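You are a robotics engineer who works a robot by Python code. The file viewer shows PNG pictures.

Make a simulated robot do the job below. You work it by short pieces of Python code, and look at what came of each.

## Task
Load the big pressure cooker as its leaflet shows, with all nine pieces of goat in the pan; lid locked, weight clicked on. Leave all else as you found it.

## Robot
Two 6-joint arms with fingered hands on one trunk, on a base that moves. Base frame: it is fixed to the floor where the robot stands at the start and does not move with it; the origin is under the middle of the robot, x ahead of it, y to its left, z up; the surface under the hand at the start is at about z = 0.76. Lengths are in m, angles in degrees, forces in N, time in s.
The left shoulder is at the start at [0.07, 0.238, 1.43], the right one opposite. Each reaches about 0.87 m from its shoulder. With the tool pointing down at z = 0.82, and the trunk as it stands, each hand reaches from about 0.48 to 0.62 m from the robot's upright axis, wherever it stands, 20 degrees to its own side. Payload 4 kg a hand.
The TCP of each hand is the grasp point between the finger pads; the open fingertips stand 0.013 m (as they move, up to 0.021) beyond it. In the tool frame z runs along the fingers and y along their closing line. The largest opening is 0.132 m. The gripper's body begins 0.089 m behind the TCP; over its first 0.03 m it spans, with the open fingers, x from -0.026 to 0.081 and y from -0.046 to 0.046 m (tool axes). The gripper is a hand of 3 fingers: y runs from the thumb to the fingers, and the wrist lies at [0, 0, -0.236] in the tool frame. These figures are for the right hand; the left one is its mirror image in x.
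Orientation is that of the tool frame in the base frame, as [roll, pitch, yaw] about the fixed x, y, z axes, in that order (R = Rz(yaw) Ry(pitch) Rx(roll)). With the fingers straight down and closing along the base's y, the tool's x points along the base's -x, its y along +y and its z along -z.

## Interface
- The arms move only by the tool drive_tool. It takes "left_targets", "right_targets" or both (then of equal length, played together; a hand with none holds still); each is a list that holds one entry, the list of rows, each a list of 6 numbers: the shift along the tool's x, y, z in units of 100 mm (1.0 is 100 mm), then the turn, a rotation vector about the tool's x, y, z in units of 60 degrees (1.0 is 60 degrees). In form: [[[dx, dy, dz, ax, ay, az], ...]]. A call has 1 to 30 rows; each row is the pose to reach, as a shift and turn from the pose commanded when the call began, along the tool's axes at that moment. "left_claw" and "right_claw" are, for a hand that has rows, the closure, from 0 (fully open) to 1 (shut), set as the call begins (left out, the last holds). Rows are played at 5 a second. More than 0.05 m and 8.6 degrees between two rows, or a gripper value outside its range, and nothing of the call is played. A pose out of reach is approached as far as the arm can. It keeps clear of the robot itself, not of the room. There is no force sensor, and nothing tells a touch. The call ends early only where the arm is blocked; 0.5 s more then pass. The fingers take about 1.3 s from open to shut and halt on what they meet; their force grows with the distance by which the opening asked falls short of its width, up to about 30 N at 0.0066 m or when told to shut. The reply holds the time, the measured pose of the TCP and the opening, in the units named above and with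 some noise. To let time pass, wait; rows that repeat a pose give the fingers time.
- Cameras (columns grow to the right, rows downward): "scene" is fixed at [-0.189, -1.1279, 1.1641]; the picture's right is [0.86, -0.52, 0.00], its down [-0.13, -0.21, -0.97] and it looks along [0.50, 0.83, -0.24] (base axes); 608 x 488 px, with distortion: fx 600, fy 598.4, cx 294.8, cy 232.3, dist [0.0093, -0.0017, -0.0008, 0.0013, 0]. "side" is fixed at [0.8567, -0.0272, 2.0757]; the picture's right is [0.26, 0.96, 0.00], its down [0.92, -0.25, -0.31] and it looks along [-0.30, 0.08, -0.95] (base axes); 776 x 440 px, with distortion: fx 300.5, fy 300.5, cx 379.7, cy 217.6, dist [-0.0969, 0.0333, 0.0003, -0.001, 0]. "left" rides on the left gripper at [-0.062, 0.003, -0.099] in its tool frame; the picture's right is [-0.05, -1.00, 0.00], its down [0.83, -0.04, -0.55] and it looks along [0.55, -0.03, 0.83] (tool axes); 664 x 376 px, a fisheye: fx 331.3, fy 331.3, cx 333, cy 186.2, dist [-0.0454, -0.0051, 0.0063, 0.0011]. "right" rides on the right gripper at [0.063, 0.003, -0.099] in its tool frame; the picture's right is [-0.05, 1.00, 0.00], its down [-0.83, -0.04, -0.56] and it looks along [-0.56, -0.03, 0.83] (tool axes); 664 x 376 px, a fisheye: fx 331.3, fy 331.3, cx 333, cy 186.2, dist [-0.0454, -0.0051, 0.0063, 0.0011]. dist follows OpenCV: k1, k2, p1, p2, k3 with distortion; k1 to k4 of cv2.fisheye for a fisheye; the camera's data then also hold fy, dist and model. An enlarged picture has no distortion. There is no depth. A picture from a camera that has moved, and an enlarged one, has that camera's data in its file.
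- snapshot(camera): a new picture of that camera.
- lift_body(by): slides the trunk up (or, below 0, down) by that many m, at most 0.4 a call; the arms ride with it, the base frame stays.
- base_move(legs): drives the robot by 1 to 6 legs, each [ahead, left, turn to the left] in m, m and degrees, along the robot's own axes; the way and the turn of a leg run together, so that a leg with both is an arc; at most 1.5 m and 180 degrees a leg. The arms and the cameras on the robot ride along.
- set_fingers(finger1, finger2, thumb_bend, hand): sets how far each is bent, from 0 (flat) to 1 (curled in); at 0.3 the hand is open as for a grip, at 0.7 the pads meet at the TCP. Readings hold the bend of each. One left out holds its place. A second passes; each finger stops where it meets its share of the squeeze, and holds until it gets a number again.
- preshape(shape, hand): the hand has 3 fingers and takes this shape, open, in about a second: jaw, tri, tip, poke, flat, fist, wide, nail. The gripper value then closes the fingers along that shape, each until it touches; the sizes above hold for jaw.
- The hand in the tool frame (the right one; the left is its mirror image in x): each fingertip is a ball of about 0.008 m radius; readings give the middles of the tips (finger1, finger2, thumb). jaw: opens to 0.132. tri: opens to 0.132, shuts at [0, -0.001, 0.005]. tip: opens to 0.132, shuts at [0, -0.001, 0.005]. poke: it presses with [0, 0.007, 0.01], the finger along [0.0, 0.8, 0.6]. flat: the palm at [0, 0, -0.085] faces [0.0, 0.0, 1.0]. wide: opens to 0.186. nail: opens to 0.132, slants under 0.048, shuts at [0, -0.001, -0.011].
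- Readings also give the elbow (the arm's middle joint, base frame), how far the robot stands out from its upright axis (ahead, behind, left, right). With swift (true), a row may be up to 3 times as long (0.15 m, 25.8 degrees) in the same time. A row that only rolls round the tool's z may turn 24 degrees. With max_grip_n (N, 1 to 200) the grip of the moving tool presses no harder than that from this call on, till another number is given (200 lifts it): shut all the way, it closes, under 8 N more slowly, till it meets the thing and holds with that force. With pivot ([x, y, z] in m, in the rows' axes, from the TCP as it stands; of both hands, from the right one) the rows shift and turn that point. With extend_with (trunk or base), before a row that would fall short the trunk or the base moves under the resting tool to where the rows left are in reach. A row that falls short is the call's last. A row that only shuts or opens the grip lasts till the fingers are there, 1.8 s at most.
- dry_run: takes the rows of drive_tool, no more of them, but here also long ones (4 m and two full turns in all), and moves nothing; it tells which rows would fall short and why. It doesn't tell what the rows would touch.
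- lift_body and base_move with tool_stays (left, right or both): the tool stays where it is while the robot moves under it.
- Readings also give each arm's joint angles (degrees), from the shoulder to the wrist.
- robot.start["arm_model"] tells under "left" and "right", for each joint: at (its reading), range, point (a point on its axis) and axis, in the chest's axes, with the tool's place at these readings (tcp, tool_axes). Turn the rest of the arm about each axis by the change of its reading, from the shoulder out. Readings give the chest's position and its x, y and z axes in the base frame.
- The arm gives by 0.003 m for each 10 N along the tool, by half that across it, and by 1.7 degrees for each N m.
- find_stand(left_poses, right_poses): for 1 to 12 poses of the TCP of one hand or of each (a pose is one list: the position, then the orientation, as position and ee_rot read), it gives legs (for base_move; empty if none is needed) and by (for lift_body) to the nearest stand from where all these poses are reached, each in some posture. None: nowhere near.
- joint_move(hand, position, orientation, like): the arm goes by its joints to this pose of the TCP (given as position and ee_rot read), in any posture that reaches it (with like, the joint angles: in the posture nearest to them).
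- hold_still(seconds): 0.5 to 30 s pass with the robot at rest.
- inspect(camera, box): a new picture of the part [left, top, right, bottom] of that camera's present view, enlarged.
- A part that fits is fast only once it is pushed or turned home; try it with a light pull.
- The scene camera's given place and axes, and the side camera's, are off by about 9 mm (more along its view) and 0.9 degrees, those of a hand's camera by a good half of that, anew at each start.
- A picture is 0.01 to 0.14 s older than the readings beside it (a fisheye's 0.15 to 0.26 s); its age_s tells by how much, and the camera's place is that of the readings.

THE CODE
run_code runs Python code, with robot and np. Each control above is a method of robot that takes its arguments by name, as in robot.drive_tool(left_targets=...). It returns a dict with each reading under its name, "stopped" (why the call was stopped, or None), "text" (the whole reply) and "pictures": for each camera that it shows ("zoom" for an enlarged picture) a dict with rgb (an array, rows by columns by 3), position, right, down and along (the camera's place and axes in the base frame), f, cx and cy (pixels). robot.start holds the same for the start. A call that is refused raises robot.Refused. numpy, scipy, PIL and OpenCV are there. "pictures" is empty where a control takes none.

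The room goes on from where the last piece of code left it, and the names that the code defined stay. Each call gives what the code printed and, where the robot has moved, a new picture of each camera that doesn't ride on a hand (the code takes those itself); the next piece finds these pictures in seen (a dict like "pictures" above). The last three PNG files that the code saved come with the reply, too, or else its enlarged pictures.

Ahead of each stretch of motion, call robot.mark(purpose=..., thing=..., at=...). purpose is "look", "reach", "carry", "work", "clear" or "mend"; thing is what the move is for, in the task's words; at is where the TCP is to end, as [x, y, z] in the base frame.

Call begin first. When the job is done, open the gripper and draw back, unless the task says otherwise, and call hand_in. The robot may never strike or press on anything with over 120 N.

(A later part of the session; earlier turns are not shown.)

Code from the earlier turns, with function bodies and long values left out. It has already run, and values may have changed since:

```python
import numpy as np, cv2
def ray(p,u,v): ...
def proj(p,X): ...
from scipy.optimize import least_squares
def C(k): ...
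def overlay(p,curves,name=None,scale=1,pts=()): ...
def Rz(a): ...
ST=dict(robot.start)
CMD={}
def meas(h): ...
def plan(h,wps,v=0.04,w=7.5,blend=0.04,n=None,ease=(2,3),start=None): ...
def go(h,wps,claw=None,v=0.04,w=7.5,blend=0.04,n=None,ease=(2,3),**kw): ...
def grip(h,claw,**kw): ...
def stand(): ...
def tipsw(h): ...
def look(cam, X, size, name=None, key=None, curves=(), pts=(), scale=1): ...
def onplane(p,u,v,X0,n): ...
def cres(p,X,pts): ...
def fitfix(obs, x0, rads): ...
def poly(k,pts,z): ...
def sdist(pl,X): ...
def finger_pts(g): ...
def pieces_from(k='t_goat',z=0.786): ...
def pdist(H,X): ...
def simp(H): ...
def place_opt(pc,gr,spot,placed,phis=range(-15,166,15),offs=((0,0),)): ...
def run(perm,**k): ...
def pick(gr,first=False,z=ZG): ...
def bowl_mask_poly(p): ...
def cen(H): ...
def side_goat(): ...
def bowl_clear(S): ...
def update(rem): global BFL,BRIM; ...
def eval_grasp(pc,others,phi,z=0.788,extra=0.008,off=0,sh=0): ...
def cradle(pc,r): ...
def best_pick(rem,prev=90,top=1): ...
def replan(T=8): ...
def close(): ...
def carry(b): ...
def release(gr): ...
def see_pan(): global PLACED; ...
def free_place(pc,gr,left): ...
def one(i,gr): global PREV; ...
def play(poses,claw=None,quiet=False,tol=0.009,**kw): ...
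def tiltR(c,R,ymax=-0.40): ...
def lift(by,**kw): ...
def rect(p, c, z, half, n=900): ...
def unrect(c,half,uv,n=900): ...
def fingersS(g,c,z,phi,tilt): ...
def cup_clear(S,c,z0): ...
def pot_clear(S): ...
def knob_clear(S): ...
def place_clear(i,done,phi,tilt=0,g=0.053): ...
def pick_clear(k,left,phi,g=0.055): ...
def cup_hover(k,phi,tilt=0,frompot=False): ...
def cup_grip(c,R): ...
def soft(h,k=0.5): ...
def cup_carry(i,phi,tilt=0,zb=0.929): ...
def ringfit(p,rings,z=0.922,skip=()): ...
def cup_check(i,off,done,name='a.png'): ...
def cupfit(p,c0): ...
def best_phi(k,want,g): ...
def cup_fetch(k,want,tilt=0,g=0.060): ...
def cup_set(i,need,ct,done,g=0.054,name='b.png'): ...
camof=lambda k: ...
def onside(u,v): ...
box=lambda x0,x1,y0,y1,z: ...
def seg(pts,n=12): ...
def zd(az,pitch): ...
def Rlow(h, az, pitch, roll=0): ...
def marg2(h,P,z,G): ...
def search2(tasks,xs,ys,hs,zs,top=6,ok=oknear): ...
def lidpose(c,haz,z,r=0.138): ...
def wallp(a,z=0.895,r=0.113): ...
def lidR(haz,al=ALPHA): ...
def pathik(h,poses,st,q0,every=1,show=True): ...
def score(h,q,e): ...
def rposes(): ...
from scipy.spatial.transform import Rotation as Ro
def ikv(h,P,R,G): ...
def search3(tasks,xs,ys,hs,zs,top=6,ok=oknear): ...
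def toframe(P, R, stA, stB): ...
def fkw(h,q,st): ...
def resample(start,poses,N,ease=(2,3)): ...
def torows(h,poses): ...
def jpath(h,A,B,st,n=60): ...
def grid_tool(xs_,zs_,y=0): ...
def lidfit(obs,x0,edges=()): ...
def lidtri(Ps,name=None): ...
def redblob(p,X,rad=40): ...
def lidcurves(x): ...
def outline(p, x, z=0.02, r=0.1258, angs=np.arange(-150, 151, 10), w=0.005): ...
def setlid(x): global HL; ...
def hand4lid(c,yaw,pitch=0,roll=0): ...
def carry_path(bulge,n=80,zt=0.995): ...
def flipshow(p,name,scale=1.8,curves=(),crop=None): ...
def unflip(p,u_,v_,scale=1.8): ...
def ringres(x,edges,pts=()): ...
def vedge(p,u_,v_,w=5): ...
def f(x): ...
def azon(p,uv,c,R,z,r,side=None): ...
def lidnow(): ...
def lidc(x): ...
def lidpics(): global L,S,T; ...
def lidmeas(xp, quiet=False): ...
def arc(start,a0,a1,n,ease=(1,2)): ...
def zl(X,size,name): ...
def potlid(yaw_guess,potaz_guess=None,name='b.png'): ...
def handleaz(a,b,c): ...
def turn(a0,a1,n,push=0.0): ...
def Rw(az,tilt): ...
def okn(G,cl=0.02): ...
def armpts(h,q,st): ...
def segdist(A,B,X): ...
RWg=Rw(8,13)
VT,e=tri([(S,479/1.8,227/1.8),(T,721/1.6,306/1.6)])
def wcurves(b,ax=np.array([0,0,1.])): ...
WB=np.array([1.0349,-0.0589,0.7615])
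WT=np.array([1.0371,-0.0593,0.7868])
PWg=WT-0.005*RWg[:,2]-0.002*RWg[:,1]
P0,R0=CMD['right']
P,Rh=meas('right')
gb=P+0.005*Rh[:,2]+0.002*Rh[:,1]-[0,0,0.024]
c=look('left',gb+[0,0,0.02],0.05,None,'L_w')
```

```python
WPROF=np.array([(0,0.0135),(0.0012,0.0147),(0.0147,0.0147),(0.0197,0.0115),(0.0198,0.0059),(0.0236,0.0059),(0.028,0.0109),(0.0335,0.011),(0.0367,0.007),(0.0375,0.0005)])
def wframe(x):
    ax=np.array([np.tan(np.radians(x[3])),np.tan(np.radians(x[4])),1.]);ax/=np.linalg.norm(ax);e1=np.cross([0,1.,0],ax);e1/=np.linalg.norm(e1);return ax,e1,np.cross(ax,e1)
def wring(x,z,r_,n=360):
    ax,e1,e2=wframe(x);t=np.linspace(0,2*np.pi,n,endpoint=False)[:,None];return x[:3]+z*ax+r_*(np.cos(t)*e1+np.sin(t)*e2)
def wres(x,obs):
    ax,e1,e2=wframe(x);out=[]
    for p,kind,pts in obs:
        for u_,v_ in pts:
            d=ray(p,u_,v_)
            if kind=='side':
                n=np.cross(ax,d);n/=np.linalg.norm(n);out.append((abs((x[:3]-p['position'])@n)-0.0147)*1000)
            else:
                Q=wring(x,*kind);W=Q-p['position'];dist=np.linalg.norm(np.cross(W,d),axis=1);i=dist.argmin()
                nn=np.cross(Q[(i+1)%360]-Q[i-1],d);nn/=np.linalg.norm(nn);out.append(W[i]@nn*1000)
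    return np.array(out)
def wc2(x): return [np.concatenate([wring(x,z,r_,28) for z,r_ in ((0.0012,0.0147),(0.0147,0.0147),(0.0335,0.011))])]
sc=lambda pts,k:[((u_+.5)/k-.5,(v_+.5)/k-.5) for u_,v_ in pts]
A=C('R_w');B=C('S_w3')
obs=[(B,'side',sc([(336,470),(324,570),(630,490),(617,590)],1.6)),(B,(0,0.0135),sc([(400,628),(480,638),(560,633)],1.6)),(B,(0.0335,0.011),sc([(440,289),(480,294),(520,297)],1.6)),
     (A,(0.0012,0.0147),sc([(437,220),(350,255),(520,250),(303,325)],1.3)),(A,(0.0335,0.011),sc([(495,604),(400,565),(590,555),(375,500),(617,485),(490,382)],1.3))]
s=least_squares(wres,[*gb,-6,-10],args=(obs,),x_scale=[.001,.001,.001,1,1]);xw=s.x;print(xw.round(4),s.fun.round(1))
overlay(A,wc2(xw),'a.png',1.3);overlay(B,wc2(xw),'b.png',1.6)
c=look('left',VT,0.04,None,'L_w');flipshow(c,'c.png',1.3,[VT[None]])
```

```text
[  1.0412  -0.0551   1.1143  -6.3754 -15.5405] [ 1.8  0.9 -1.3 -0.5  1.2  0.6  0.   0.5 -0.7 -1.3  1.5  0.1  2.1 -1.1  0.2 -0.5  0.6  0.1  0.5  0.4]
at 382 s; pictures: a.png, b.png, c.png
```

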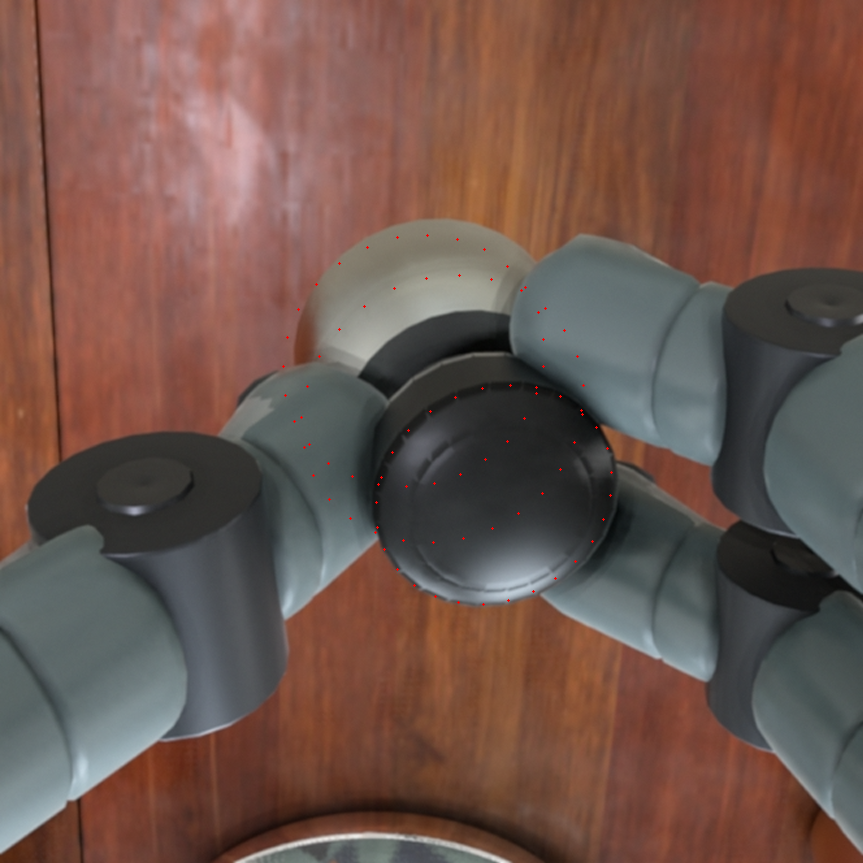

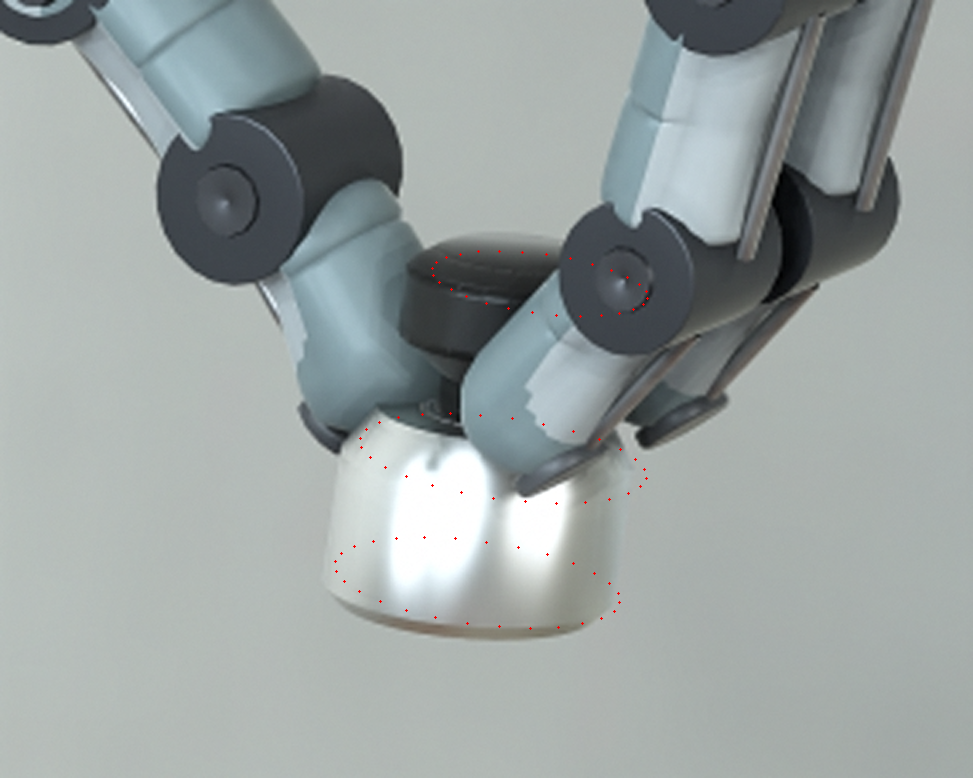

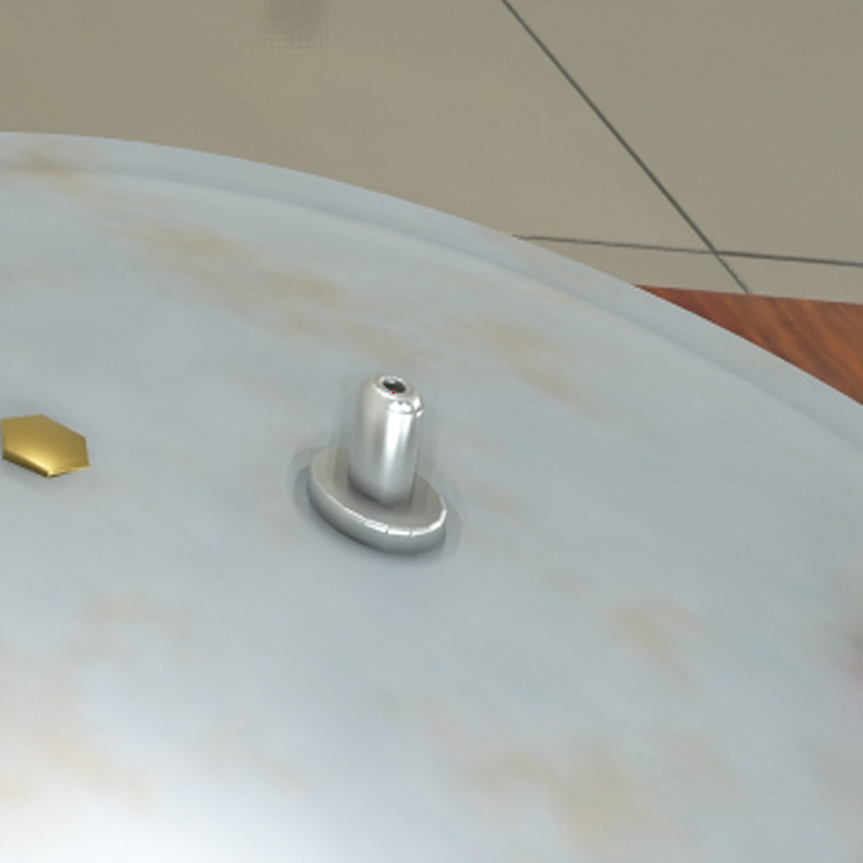

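```python
def wfit(groups,x0):
    # one tilt for all, each camera its own place across its view
    def xs(y,i):
        p=groups[i][0][0];d=x0[:3]-p['position'];d/=np.linalg.norm(d);a=np.cross(d,[0.01,0.02,1.]);a/=np.linalg.norm(a);b=np.cross(d,a)
        return np.array([*(x0[:3]+y[2+2*i]*a+y[3+2*i]*b),y[0],y[1]])
    s=least_squares(lambda y:np.concatenate([wres(xs(y,i),g) for i,g in enumerate(groups)]),[x0[3],x0[4]]+[0,0]*len(groups),x_scale=[1,1]+[.001,.001]*len(groups))
    return [xs(s.x,i) for i in range(len(groups))],s.fun
xs_,f_=wfit([obs[:3]+[(B,(0.028,0.0109),sc([(400,335),(430,352),(460,357)],1.6))],obs[3:]],np.array([1.0405,-0.055,1.1143,-7,-11]));print([x_.round(4) for x_ in xs_],f_.round(1))
overlay(A,wc2(xs_[1]),'a.png',1.3);overlay(B,wc2(xs_[0]),'b.png',1.6)
def setw(x):
    global HW
    P,Rh=meas('right');ax,_,_=wframe(x);HW=(Rh.T@(x[:3]-P),Rh.T@ax);print('weight in hand: foot',HW[0].round(4),'axis',HW[1].round(3))
def hand4w(foot,Rnear):
    a=Rnear@HW[1];v=np.cross(a,[0,0,1.]);R=Ro.from_rotvec(v/np.linalg.norm(v)*np.arcsin(np.linalg.norm(v))).as_matrix()@Rnear
    return np.array(foot)-R@HW[0],R
setw(xs_[1]);st=np.array(stand())
for az in (8,25,45):
    for dz in (0.02,-0.02):
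        P_,R_=hand4w(VT+[0,0,dz],Rw(az,7));print(az,P_.round(3),R_[:,2].round(2),[v.round(0) for v in ikv('right',P_,R_,st[None])])
```

```text
[array([  1.0404,  -0.0549,   1.1141,  -7.6279, -12.0665]), array([  1.0424,  -0.0572,   1.1138,  -7.6279, -12.0665])] [ 0.4  0.2  0.1  0.3  0.7  0.7  0.7 -0.7 -1.1 -1.2  0.2  0.4  0.2  0.6  0.3  0.1  0.3  0.6  0.1  0.5  0.1  0.2  0. ]
weight in hand: foot [-0.0009  0.0013  0.03  ] axis [ 0.061  0.183 -0.981]
8 [0.675 0.231 1.05 ] [ 0.09 -0.17 -0.98] [array([[  32.,   -3.,   -0.,   74.,  -13., -111.,  131.]]), array([4.])]
8 [0.675 0.231 1.01 ] [ 0.09 -0.17 -0.98] [array([[  31.,   -3.,   -0.,   68.,  -13., -104.,  133.]]), array([6.])]
25 [0.673 0.23  1.05 ] [ 0.13 -0.14 -0.98] [array([[  29.,   -4.,   -0.,   78.,  -15., -109.,  114.]]), array([5.])]
25 [0.673 0.23  1.01 ] [ 0.13 -0.14 -0.98] [array([[  28.,   -4.,   -0.,   73.,  -14., -103.,  116.]]), array([5.])]
45 [0.671 0.229 1.05 ] [ 0.17 -0.08 -0.98] [array([[  26.,   -4.,   -0.,   84.,  -15., -107.,   94.]]), array([5.])]
45 [0.671 0.229 1.01 ] [ 0.17 -0.08 -0.98] [array([[  24.,   -4.,   -0.,   78.,  -15., -101.,   95.]]), array([5.])]
at 382 s; pictures: a.png, b.png
```

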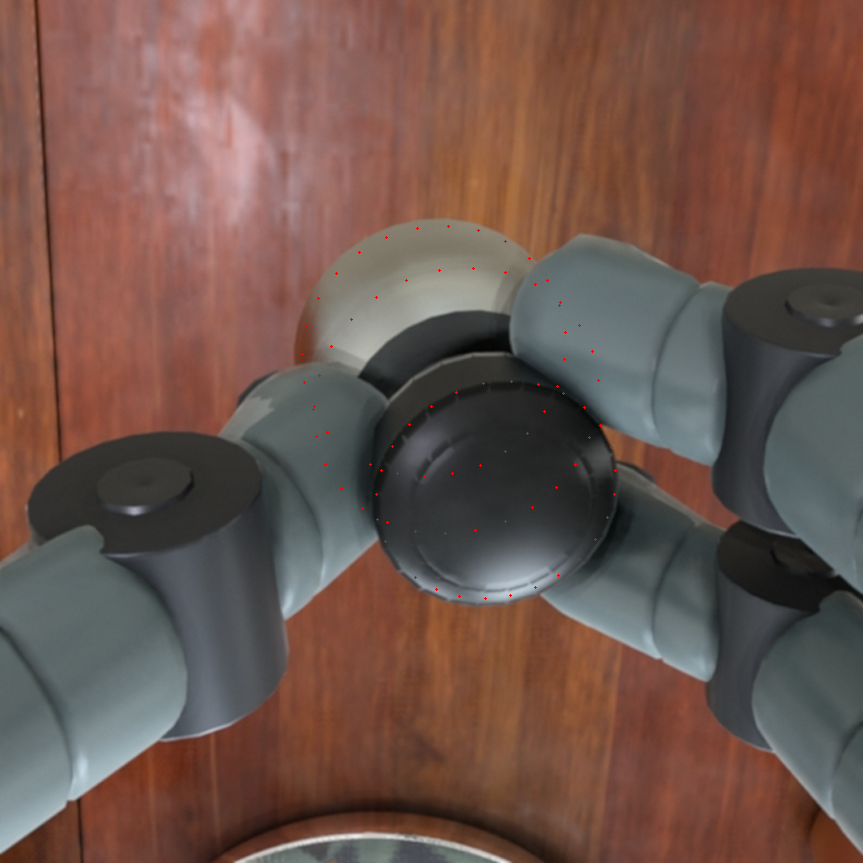

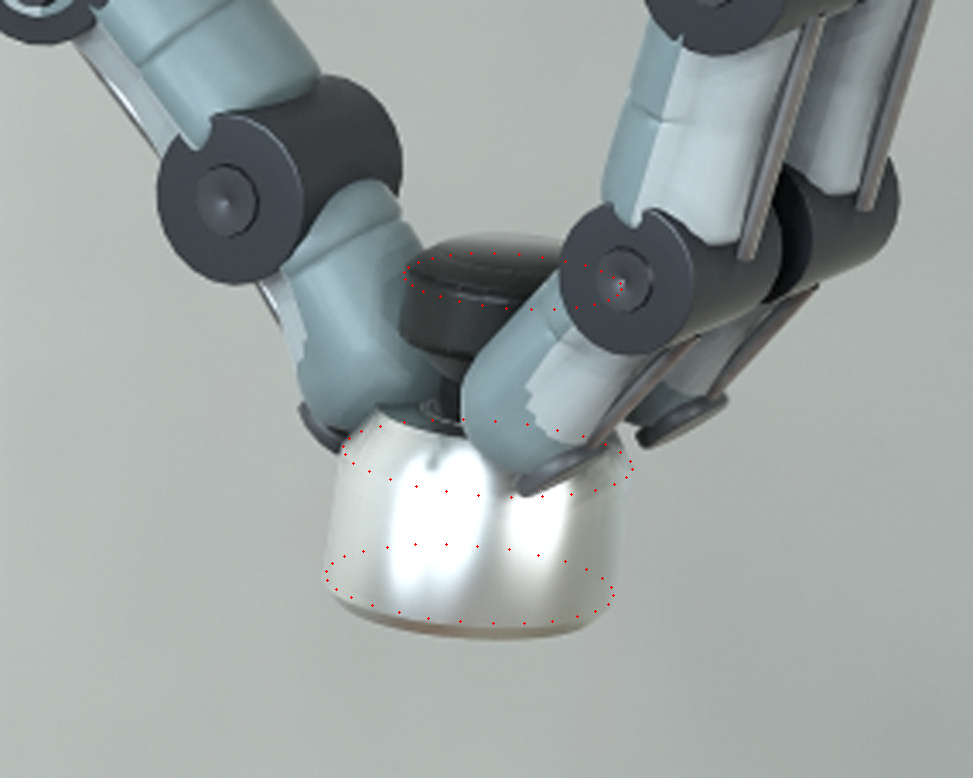

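```python
HW=(HW[0]-0.0015*HW[1],HW[1])
P_,R_=hand4w(VT+[0,0,0.015],Rw(25,7))
robot.mark(purpose='carry',thing='weight',at=[float(v) for v in P_])
go('right',[(P_+[0.035,-0.025,0.035],R_,0.04),(P_,R_)],v=0.035,w=4,ease=(2,5))
print(ST['right_finger_gap'],ST['right_bend'])
def wnow():
    P,Rh=meas('right');a=Rh@HW[1];return np.array([*(P+Rh@HW[0]),np.degrees(np.arctan(a[0]/a[2])),np.degrees(np.arctan(a[1]/a[2]))])
def wpics(size=0.035):
    global A,B,Lw,xw
    xw=wnow();print('expected',xw.round(4));X=(xw[:3]+VT)/2+[0,0,0.005];cv=wc2(xw)+[VT[None]]
    B=look('scene',X,size,'a.png','S_w',curves=cv,scale=1.6)
    Lw=look('left',X,size*1.2,None,'L_w');flipshow(Lw,'b.png',1.5,cv)
    A=look('right',X,size*1.2,'c.png','R_w',curves=cv,scale=1.3)
wpics()
```

```text
right pos [0.6734 0.2305 1.0461] err mm [ 0.6  0.4 -0.3] rot err [-0.4  0.  -0.3] gap 0.0129 q [29.1, -3.7, 0.0, 78.2, -15.2, -109.0, 114.2]
t 387.1 stand [ 0.133 -0.053 52.59   1.48 ] stopped None
0.0129 [0.67, 0.66, 0.67]
expected [0.6771 0.2246 1.0154 0.0435 0.361 ]
at 387 s; pictures: scene, side, a.png, b.png, c.png
```

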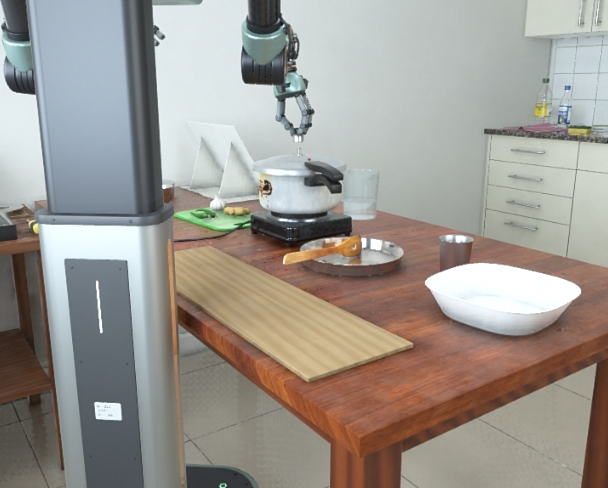

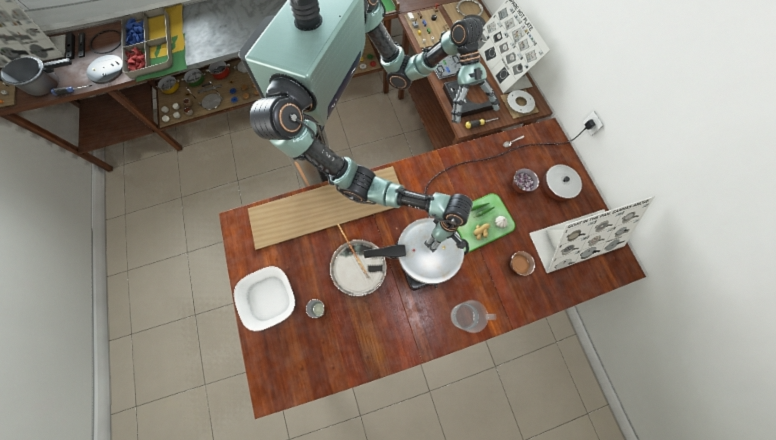

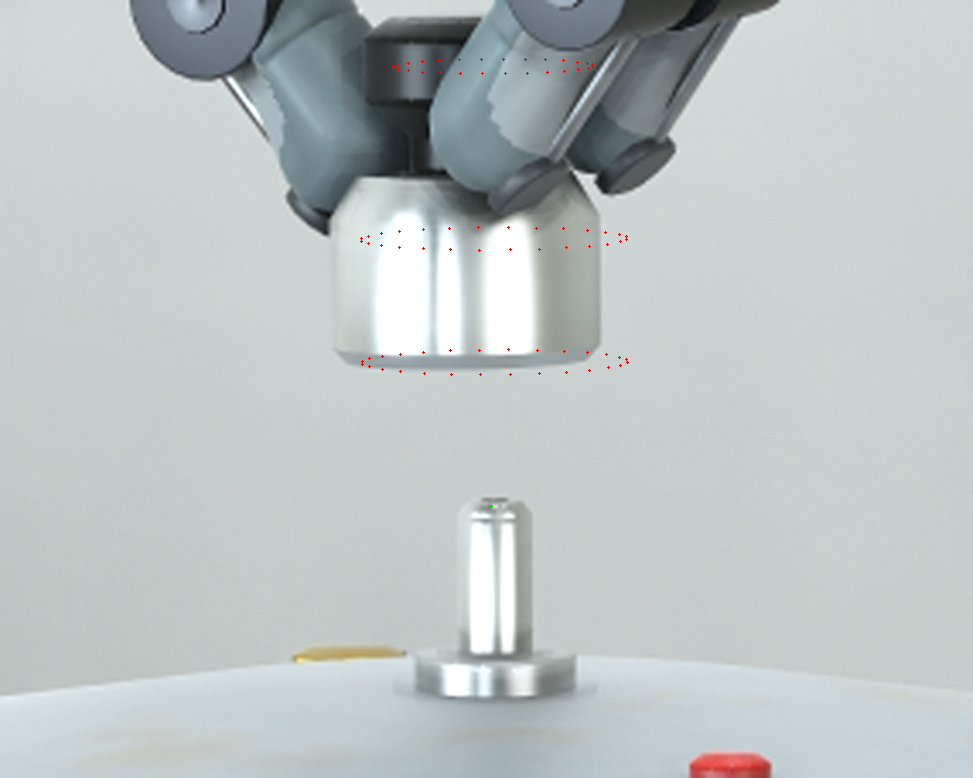

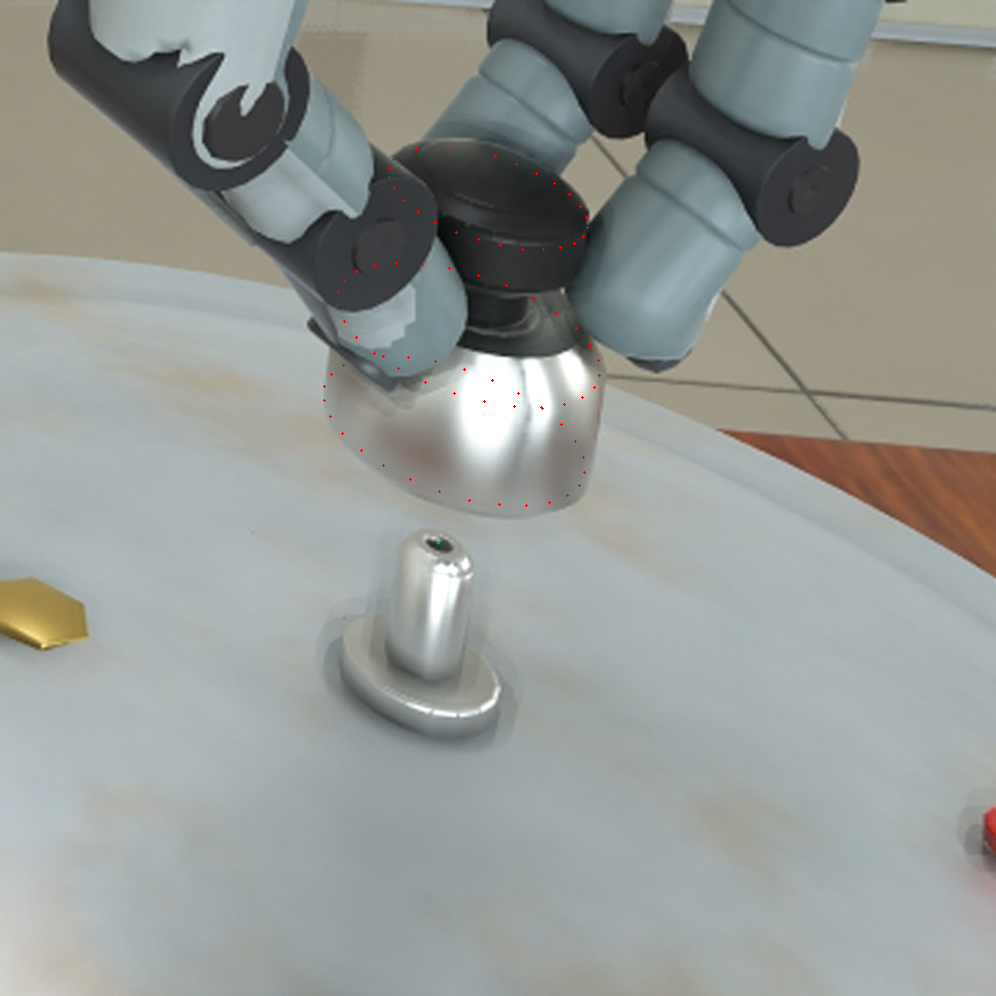

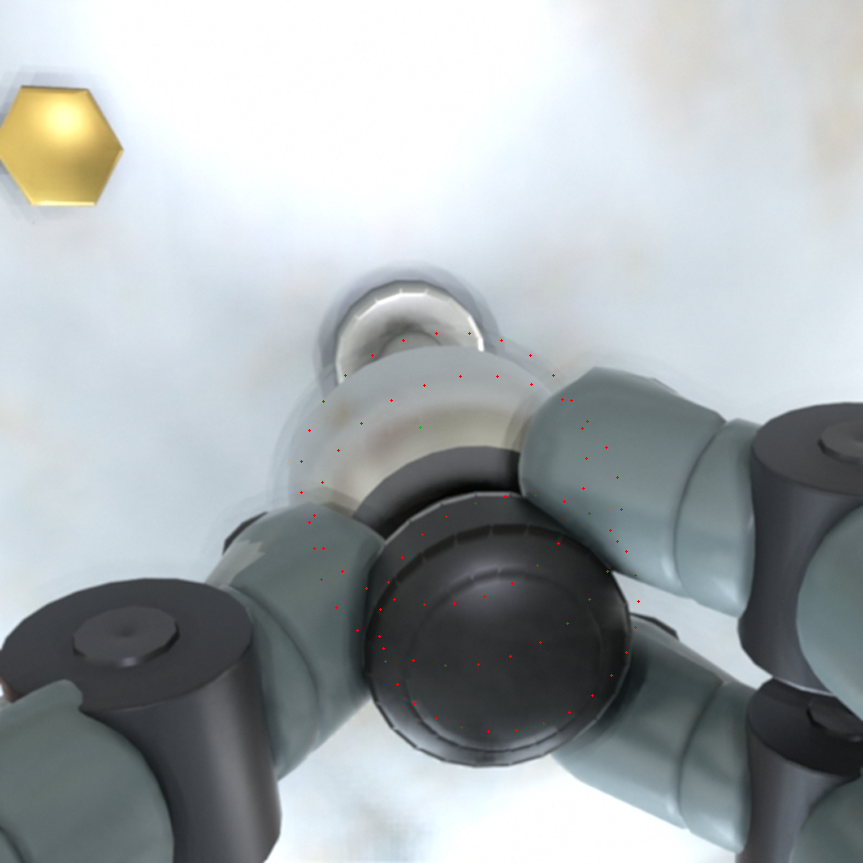

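```python
def lateral(p,pairs):
    # mid ray of left/right silhouette points -> (n, c): vertical plane n.x = c through the axis, with the height where measured
    out=[]
    for a,b in pairs:
        da=ray(p,*a);db=ray(p,*b);aa=np.arctan2(da[1],da[0]);ab=np.arctan2(db[1],db[0]);m=(aa+ab)/2
        n=np.array([np.sin(m),-np.cos(m)]);out.append((n,n@p['position'][:2]))
    return out
def cross2(l1,l2): return np.linalg.solve(np.array([l1[0],l2[0]]),[l1[1],l2[1]])
B=C('S_w');Lw=C('L_w');uf=lambda pts:[unflip(Lw,u_,v_,1.5) for u_,v_ in pts]
w_s=lateral(B,[sc([(334,340),(602,340)],1.6),sc([(331,225),(600,225)],1.6)]);v_s=lateral(B,[sc([(459,540),(532,540)],1.6),sc([(414,672),(577,672)],1.6)])
w_l=lateral(Lw,[uf([(323,398),(591,475)]),uf([(330,350),(605,385)])]);v_l=lateral(Lw,[uf([(396,570),(471,590)]),uf([(342,655),(501,697)])])
wf=cross2(w_s[0],w_l[0]);wt=cross2(w_s[1],w_l[1]);vt=cross2(v_s[0],v_l[0]);vb=cross2(v_s[1],v_l[1])
print('weight low',wf.round(4),'high',wt.round(4),'tube',vt.round(4),'nut',vb.round(4));need=(vt+vb)/2-wf;print('need mm',(need*1000).round(1))
n_=(VT-B['position'])*[1,1,0];n_/=np.linalg.norm(n_)
for nm,uv in [('weight foot',(345,361)),('body top',(360,178)),('knob top',(400,18)),('tube top',(495,499)),('nut top',(415,657)),('nut foot',(415,688))]:
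    print(nm,onplane(B,*sc([uv],1.6)[0],VT,n_)[2].round(4))
```

```text
weight low [0.6742 0.2255] high [0.674  0.2256] tube [0.6769 0.2241] nut [0.6767 0.2239]
need mm [ 2.6 -1.5]
weight foot 1.0168
body top 1.0368
knob top 1.0542
tube top 1.0015
nut top 0.9841
nut foot 0.9806
at 387 s; pictures: none, as the robot has not moved
```

```python
P0,R0=CMD['right'];tg=P0+[*need,-0.012]
robot.mark(purpose='carry',thing='weight',at=[float(v) for v in tg])
go('right',[(tg,R0)],v=0.004,ease=(1,3))
def wpics(size=0.03):
    global A,B,Lw
    X=VT+[0,0,0.006]
    B=look('scene',X,size,'a.png','S_w',scale=1.6)
    Lw=look('left',X,size*1.3,None,'L_w');flipshow(Lw,'b.png',1.5)
wpics()
```

```text
right pos [0.6769 0.2292 1.0352] err mm [1.6 0.5 0.8] rot err [-0.4  0.  -0.3] gap 0.0118 q [28.7, -3.1, 0.0, 76.7, -14.5, -107.1, 114.6]
t 388.5 stand [ 0.133 -0.053 52.59   1.48 ] stopped None
at 389 s; pictures: scene, side, a.png, b.png
```

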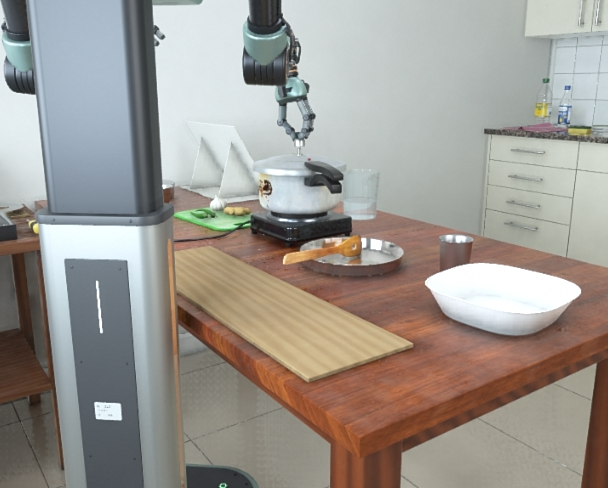

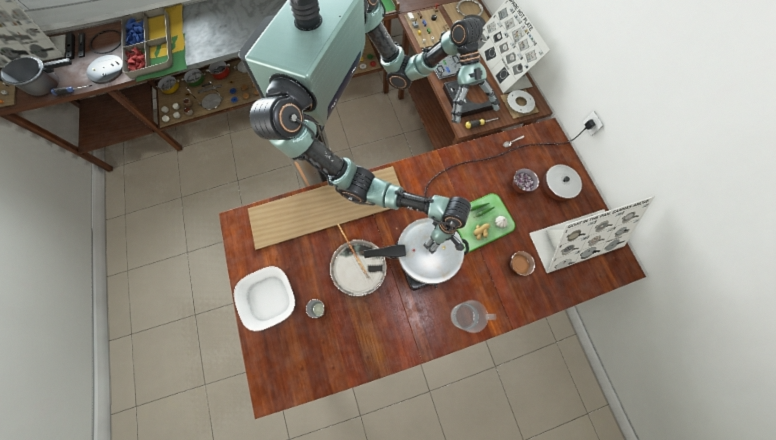

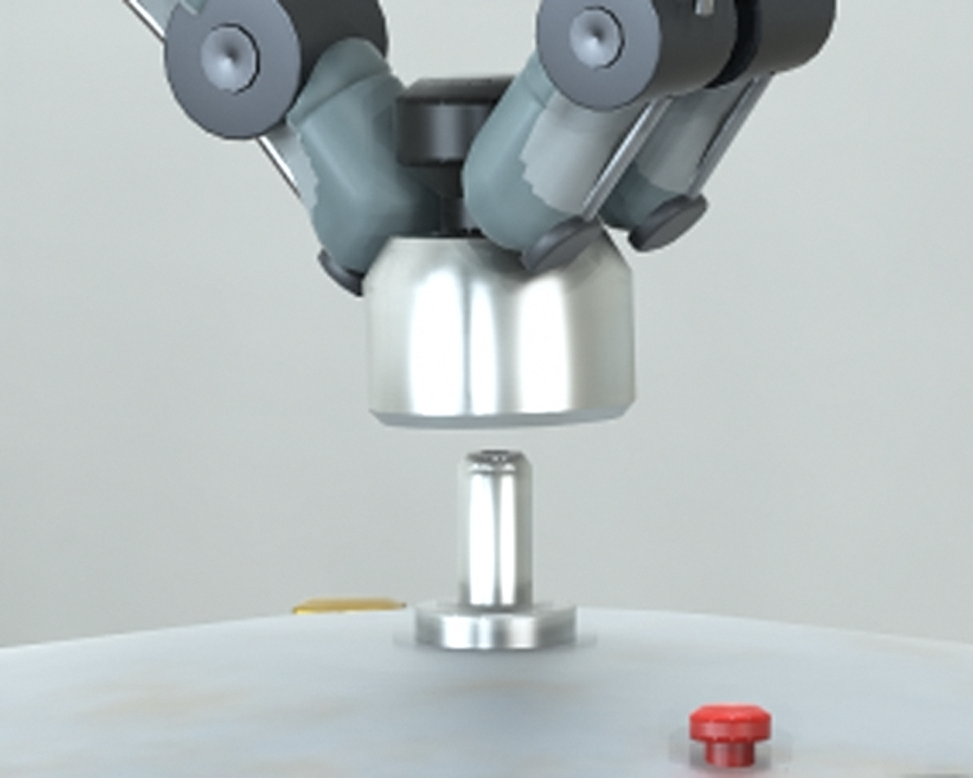

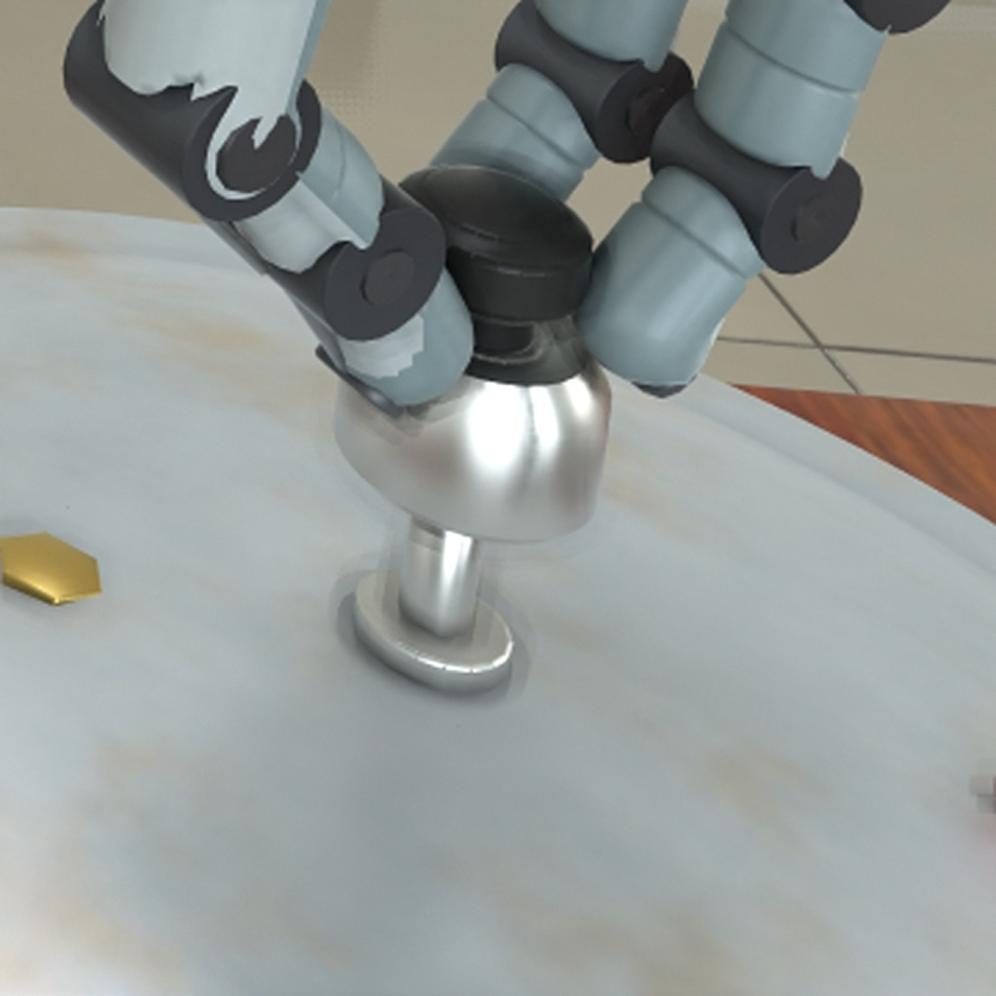

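```python
B=C('S_w');Lw=C('L_w');uf=lambda pts:[unflip(Lw,u_,v_,1.5) for u_,v_ in pts]
w_s=lateral(B,[sc([(368,400),(636,395)],1.6),sc([(363,290),(633,285)],1.6)]);v_s=lateral(B,[sc([(459,500),(532,500)],1.6),sc([(414,625),(577,625)],1.6)])
w_l=lateral(Lw,[uf([(334,425),(601,495)]),uf([(340,385),(611,415)])]);v_l=lateral(Lw,[uf([(404,560),(480,575)]),uf([(354,610),(513,652)])])
wf=cross2(w_s[0],w_l[0]);wt=cross2(w_s[1],w_l[1]);vt=cross2(v_s[0],v_l[0]);vb=cross2(v_s[1],v_l[1])
print('weight low',wf.round(4),'high',wt.round(4),'tube',vt.round(4),'nut',vb.round(4));need=(vt+vb)/2-wf;print('need mm',(need*1000).round(1))
print(onplane(B,*sc([(380,418)],1.6)[0],VT,n_)[2].round(4))
```

```text
weight low [0.6771 0.2231] high [0.6768 0.2234] tube [0.6768 0.224 ] nut [0.6767 0.2239]
need mm [-0.3  0.9]
1.0052
at 389 s; pictures: none, as the robot has not moved
```

```python
P0,R0=CMD['right'];tg=P0+[-0.0003,0.0007,-0.0125]
robot.mark(purpose='carry',thing='weight',at=[float(v) for v in tg])
go('right',[(P0+[-0.0003,0.0007,-0.0015],R0,0.001),(tg,R0)],v=0.0022,ease=(1,2))
print(ST['right_finger_gap'],ST['right_bend'])
wpics()
```

```text
right pos [0.6748 0.2295 1.0221] err mm [-0.2  0.1  0.2] rot err [-0.4  0.1 -0.3] gap 0.0118 q [28.4, -3.2, 0.0, 74.7, -14.4, -104.9, 115.1]
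t 390.2 stand [ 0.133 -0.053 52.59   1.48 ] stopped None
0.0118 [0.67, 0.67, 0.67]
at 390 s; pictures: scene, side, a.png, b.png
```

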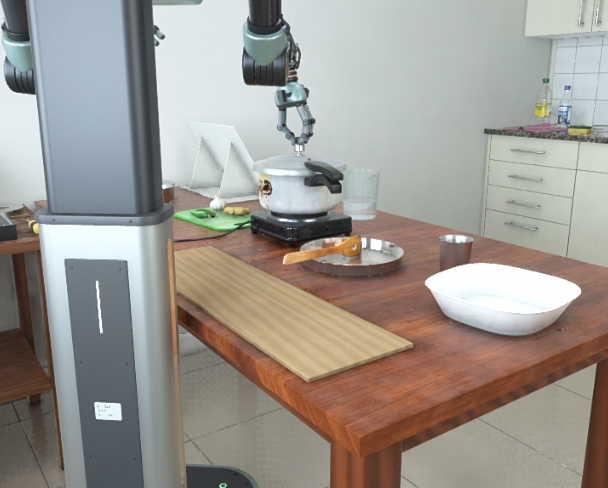

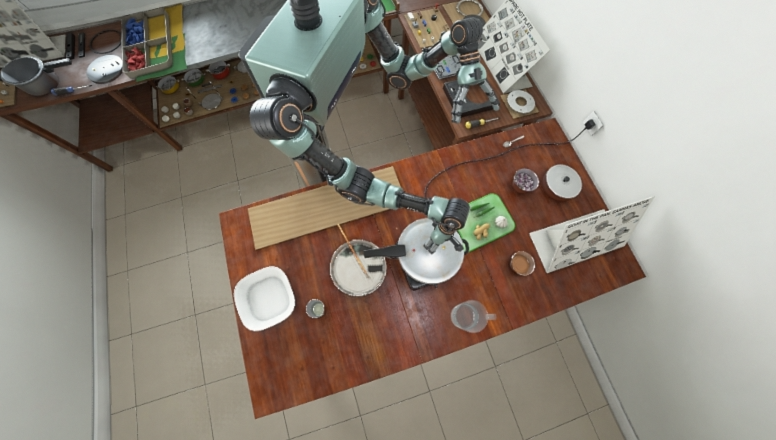

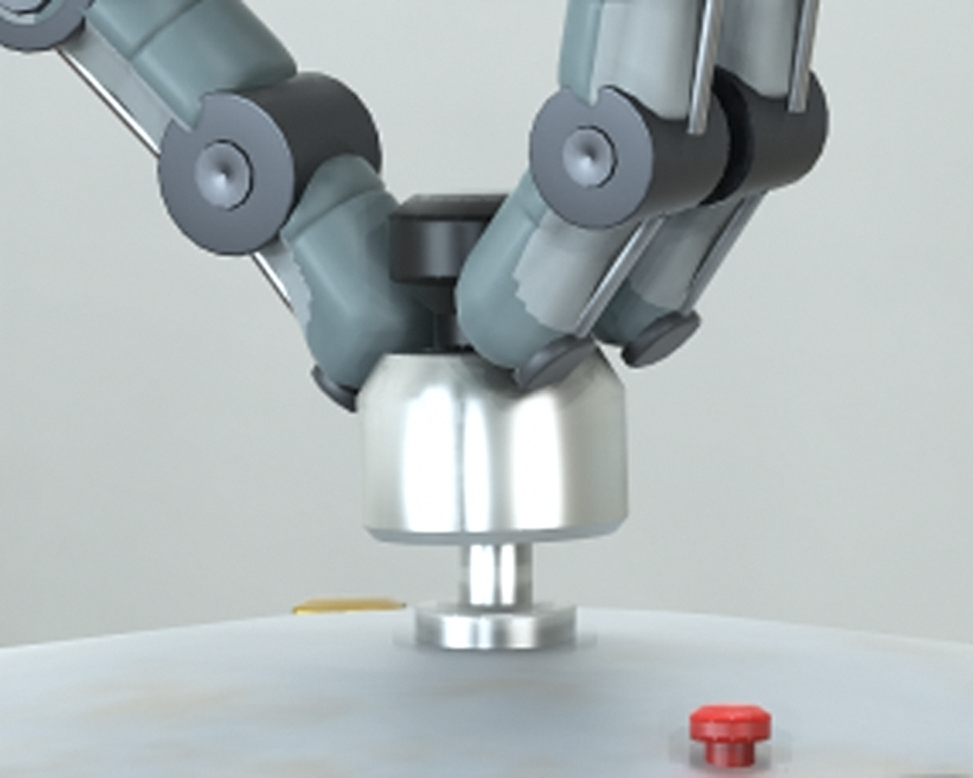

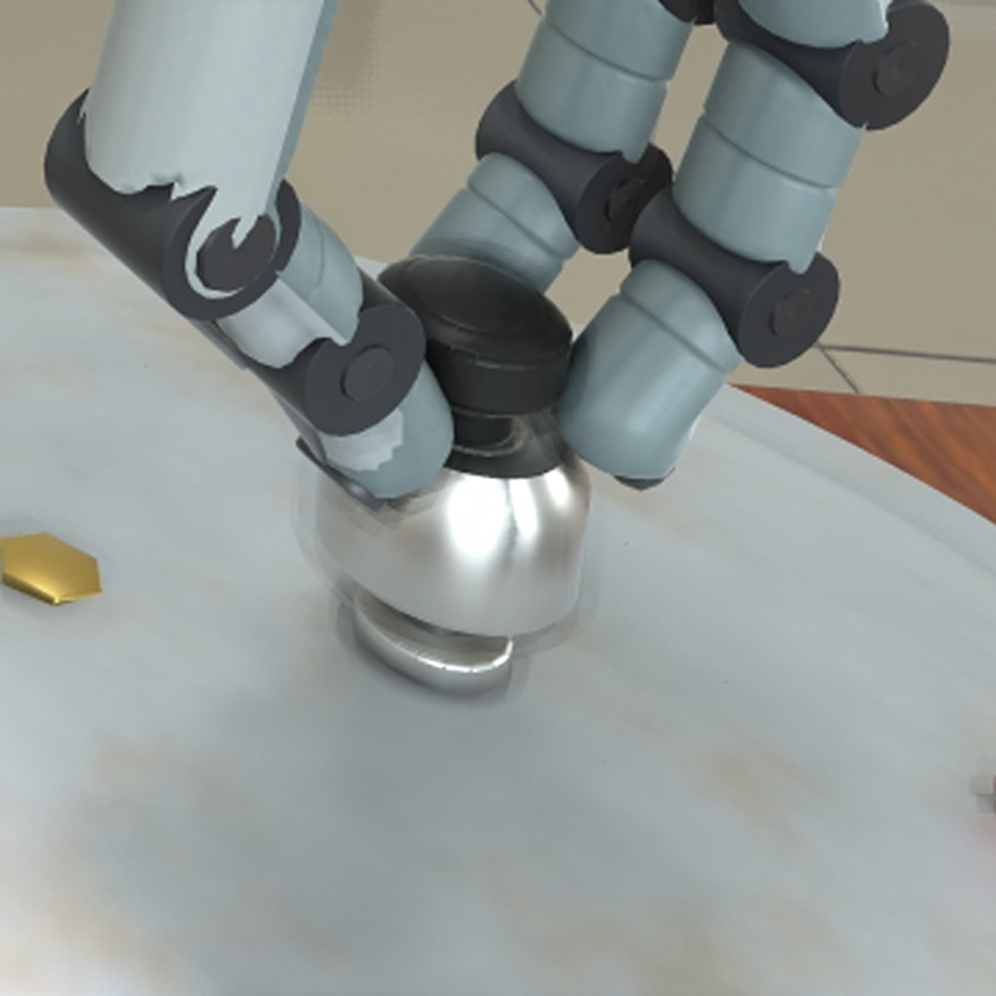

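```python
def footz():
    B=look('scene',VT+[0,0,0.006],0.03,None,'S_w');g=B['rgb'].astype(float).mean(2)
    uv=proj(B,np.array([VT+[0,0,0.03]]))[0];col=cv2.GaussianBlur(g.astype(np.float32),(0,0),1)[:,int(415/1.6)]
    return B
Pz=meas('right')[0][2];P0,R0=CMD['right'];tg=P0+[0,0,-0.012]
robot.mark(purpose='work',thing='weight',at=[float(v) for v in tg])
pr_=plan('right',[(tg,R0)],v=0.002,ease=(1,2))
play({'right':pr_+[pr_[-1]]},tol=0.015,max_grip_n=30)
print(ST['right_finger_gap'],ST['right_bend'])
wpics()
```

```text
right pos [0.6747 0.2289 1.0159] err mm [-0.3 -0.5  6. ] rot err [-0.3 -0.  -0.2] gap 0.0124 q [28.5, -3.1, 0.0, 73.2, -14.4, -103.4, 115.6]
t 392.1 stand [ 0.132 -0.054 52.59   1.479] stopped None
0.0124 [0.67, 0.67, 0.67]
at 392 s; pictures: scene, side, a.png, b.png
```

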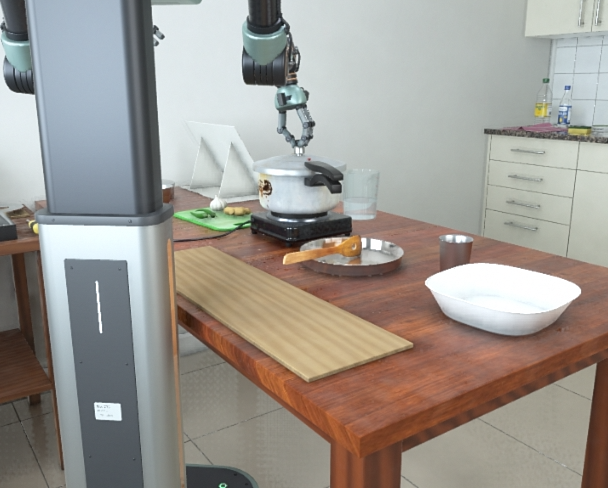

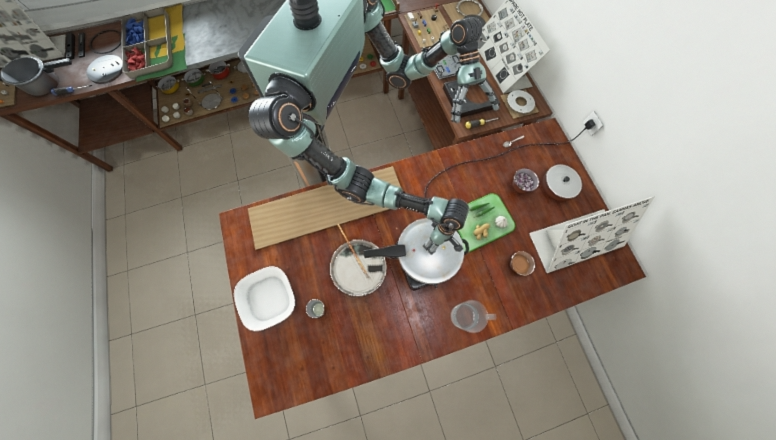

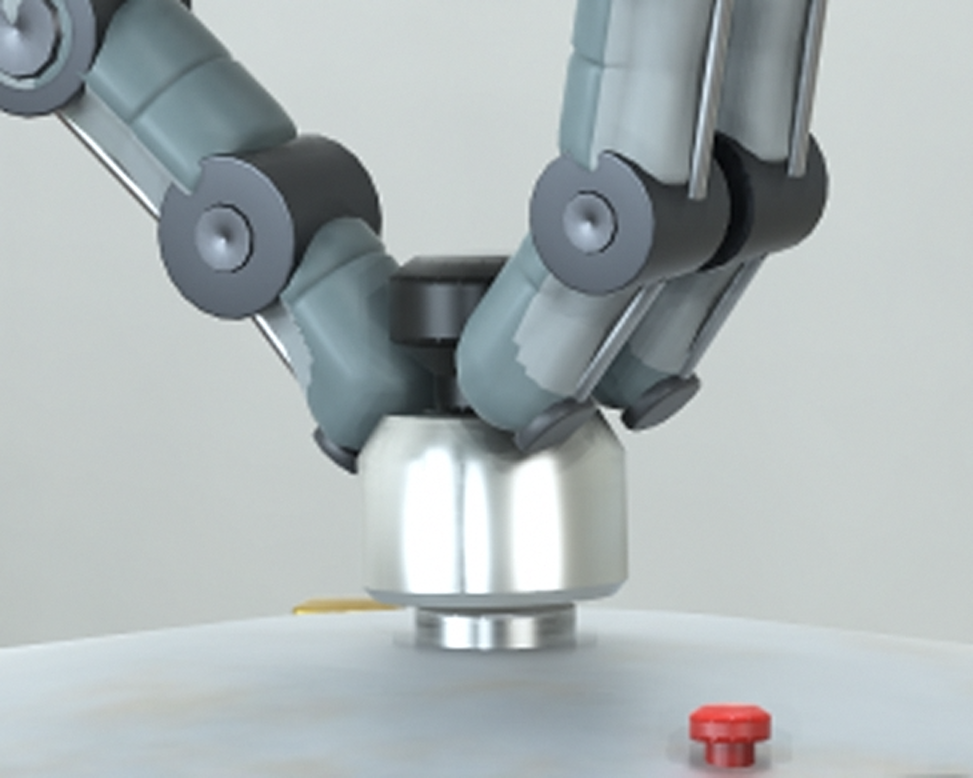

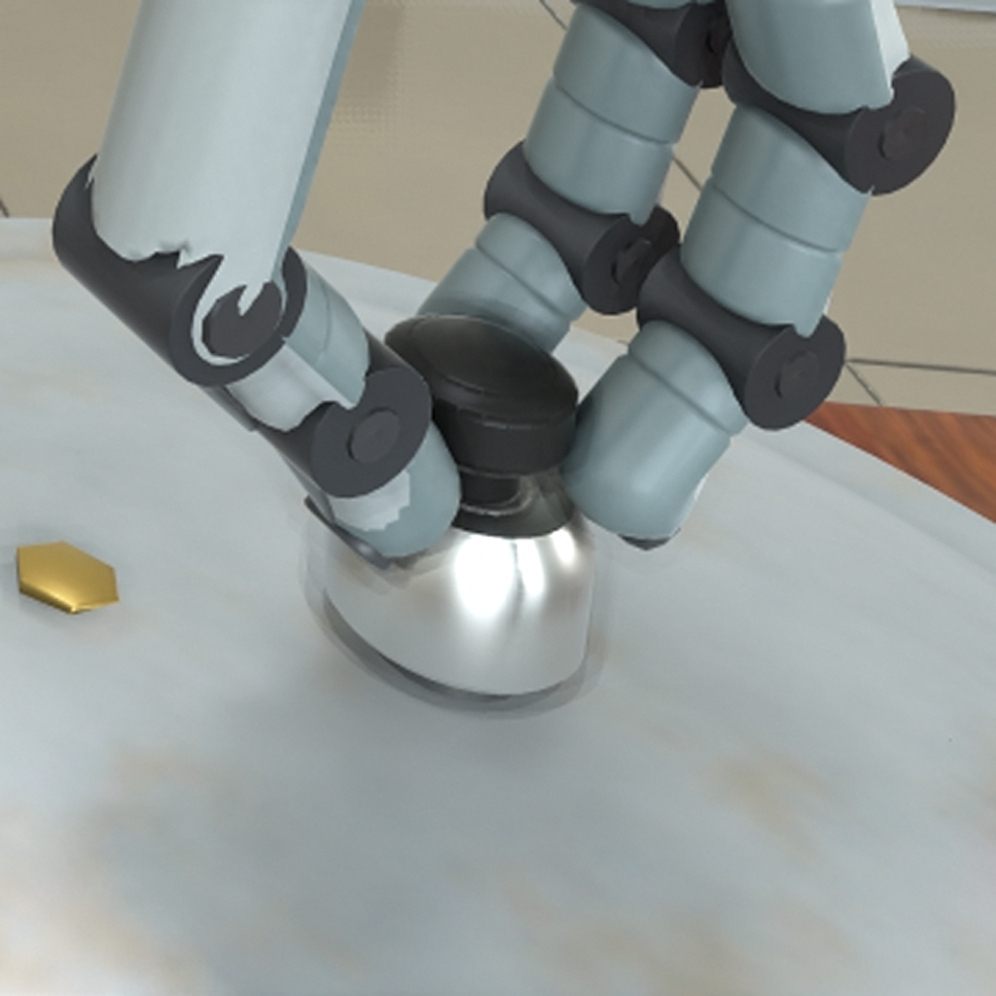

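```python
def wtop(name=None):
    B=look('scene',VT+[0,0,0.006],0.03,name,'S_w',scale=1.6);g=cv2.GaussianBlur(B['rgb'].astype(np.float32).mean(2),(0,0),0.8)
    col=g[:,int(430/1.6):int(470/1.6)].mean(1);v0=int(150/1.6);bg=col[v0];i=v0+np.argmax(col[v0:]<bg-60);v=i-1+(col[i-1]-(bg-60))/(col[i-1]-col[i])
    return round(float(onplane(B,450/1.6,v,VT,n_)[2]),5)
z_a=wtop();P0,R0=CMD['right'];tg=P0+[0,0,-0.004]
play({'right':[(P0+[0,0,-0.0015],R0),(P0+[0,0,-0.003],R0),(tg,R0),(tg,R0)]},tol=0.018)
z_b=wtop('a.png');print('knob top',z_a,z_b,ST['right_finger_gap'],ST['right_bend'])
```

```text
right pos [0.6747 0.229  1.0157] err mm [-0.3 -0.4  9.8] rot err [-0.1 -0.2 -0.2] gap 0.0128 q [28.6, -3.1, 0.0, 72.8, -14.4, -103.1, 115.6]
t 393.0 stand [ 0.129 -0.054 52.59   1.48 ] stopped None
knob top 1.02285 1.02283 0.0128 [0.67, 0.66, 0.67]
at 393 s; pictures: scene, side, a.png
```

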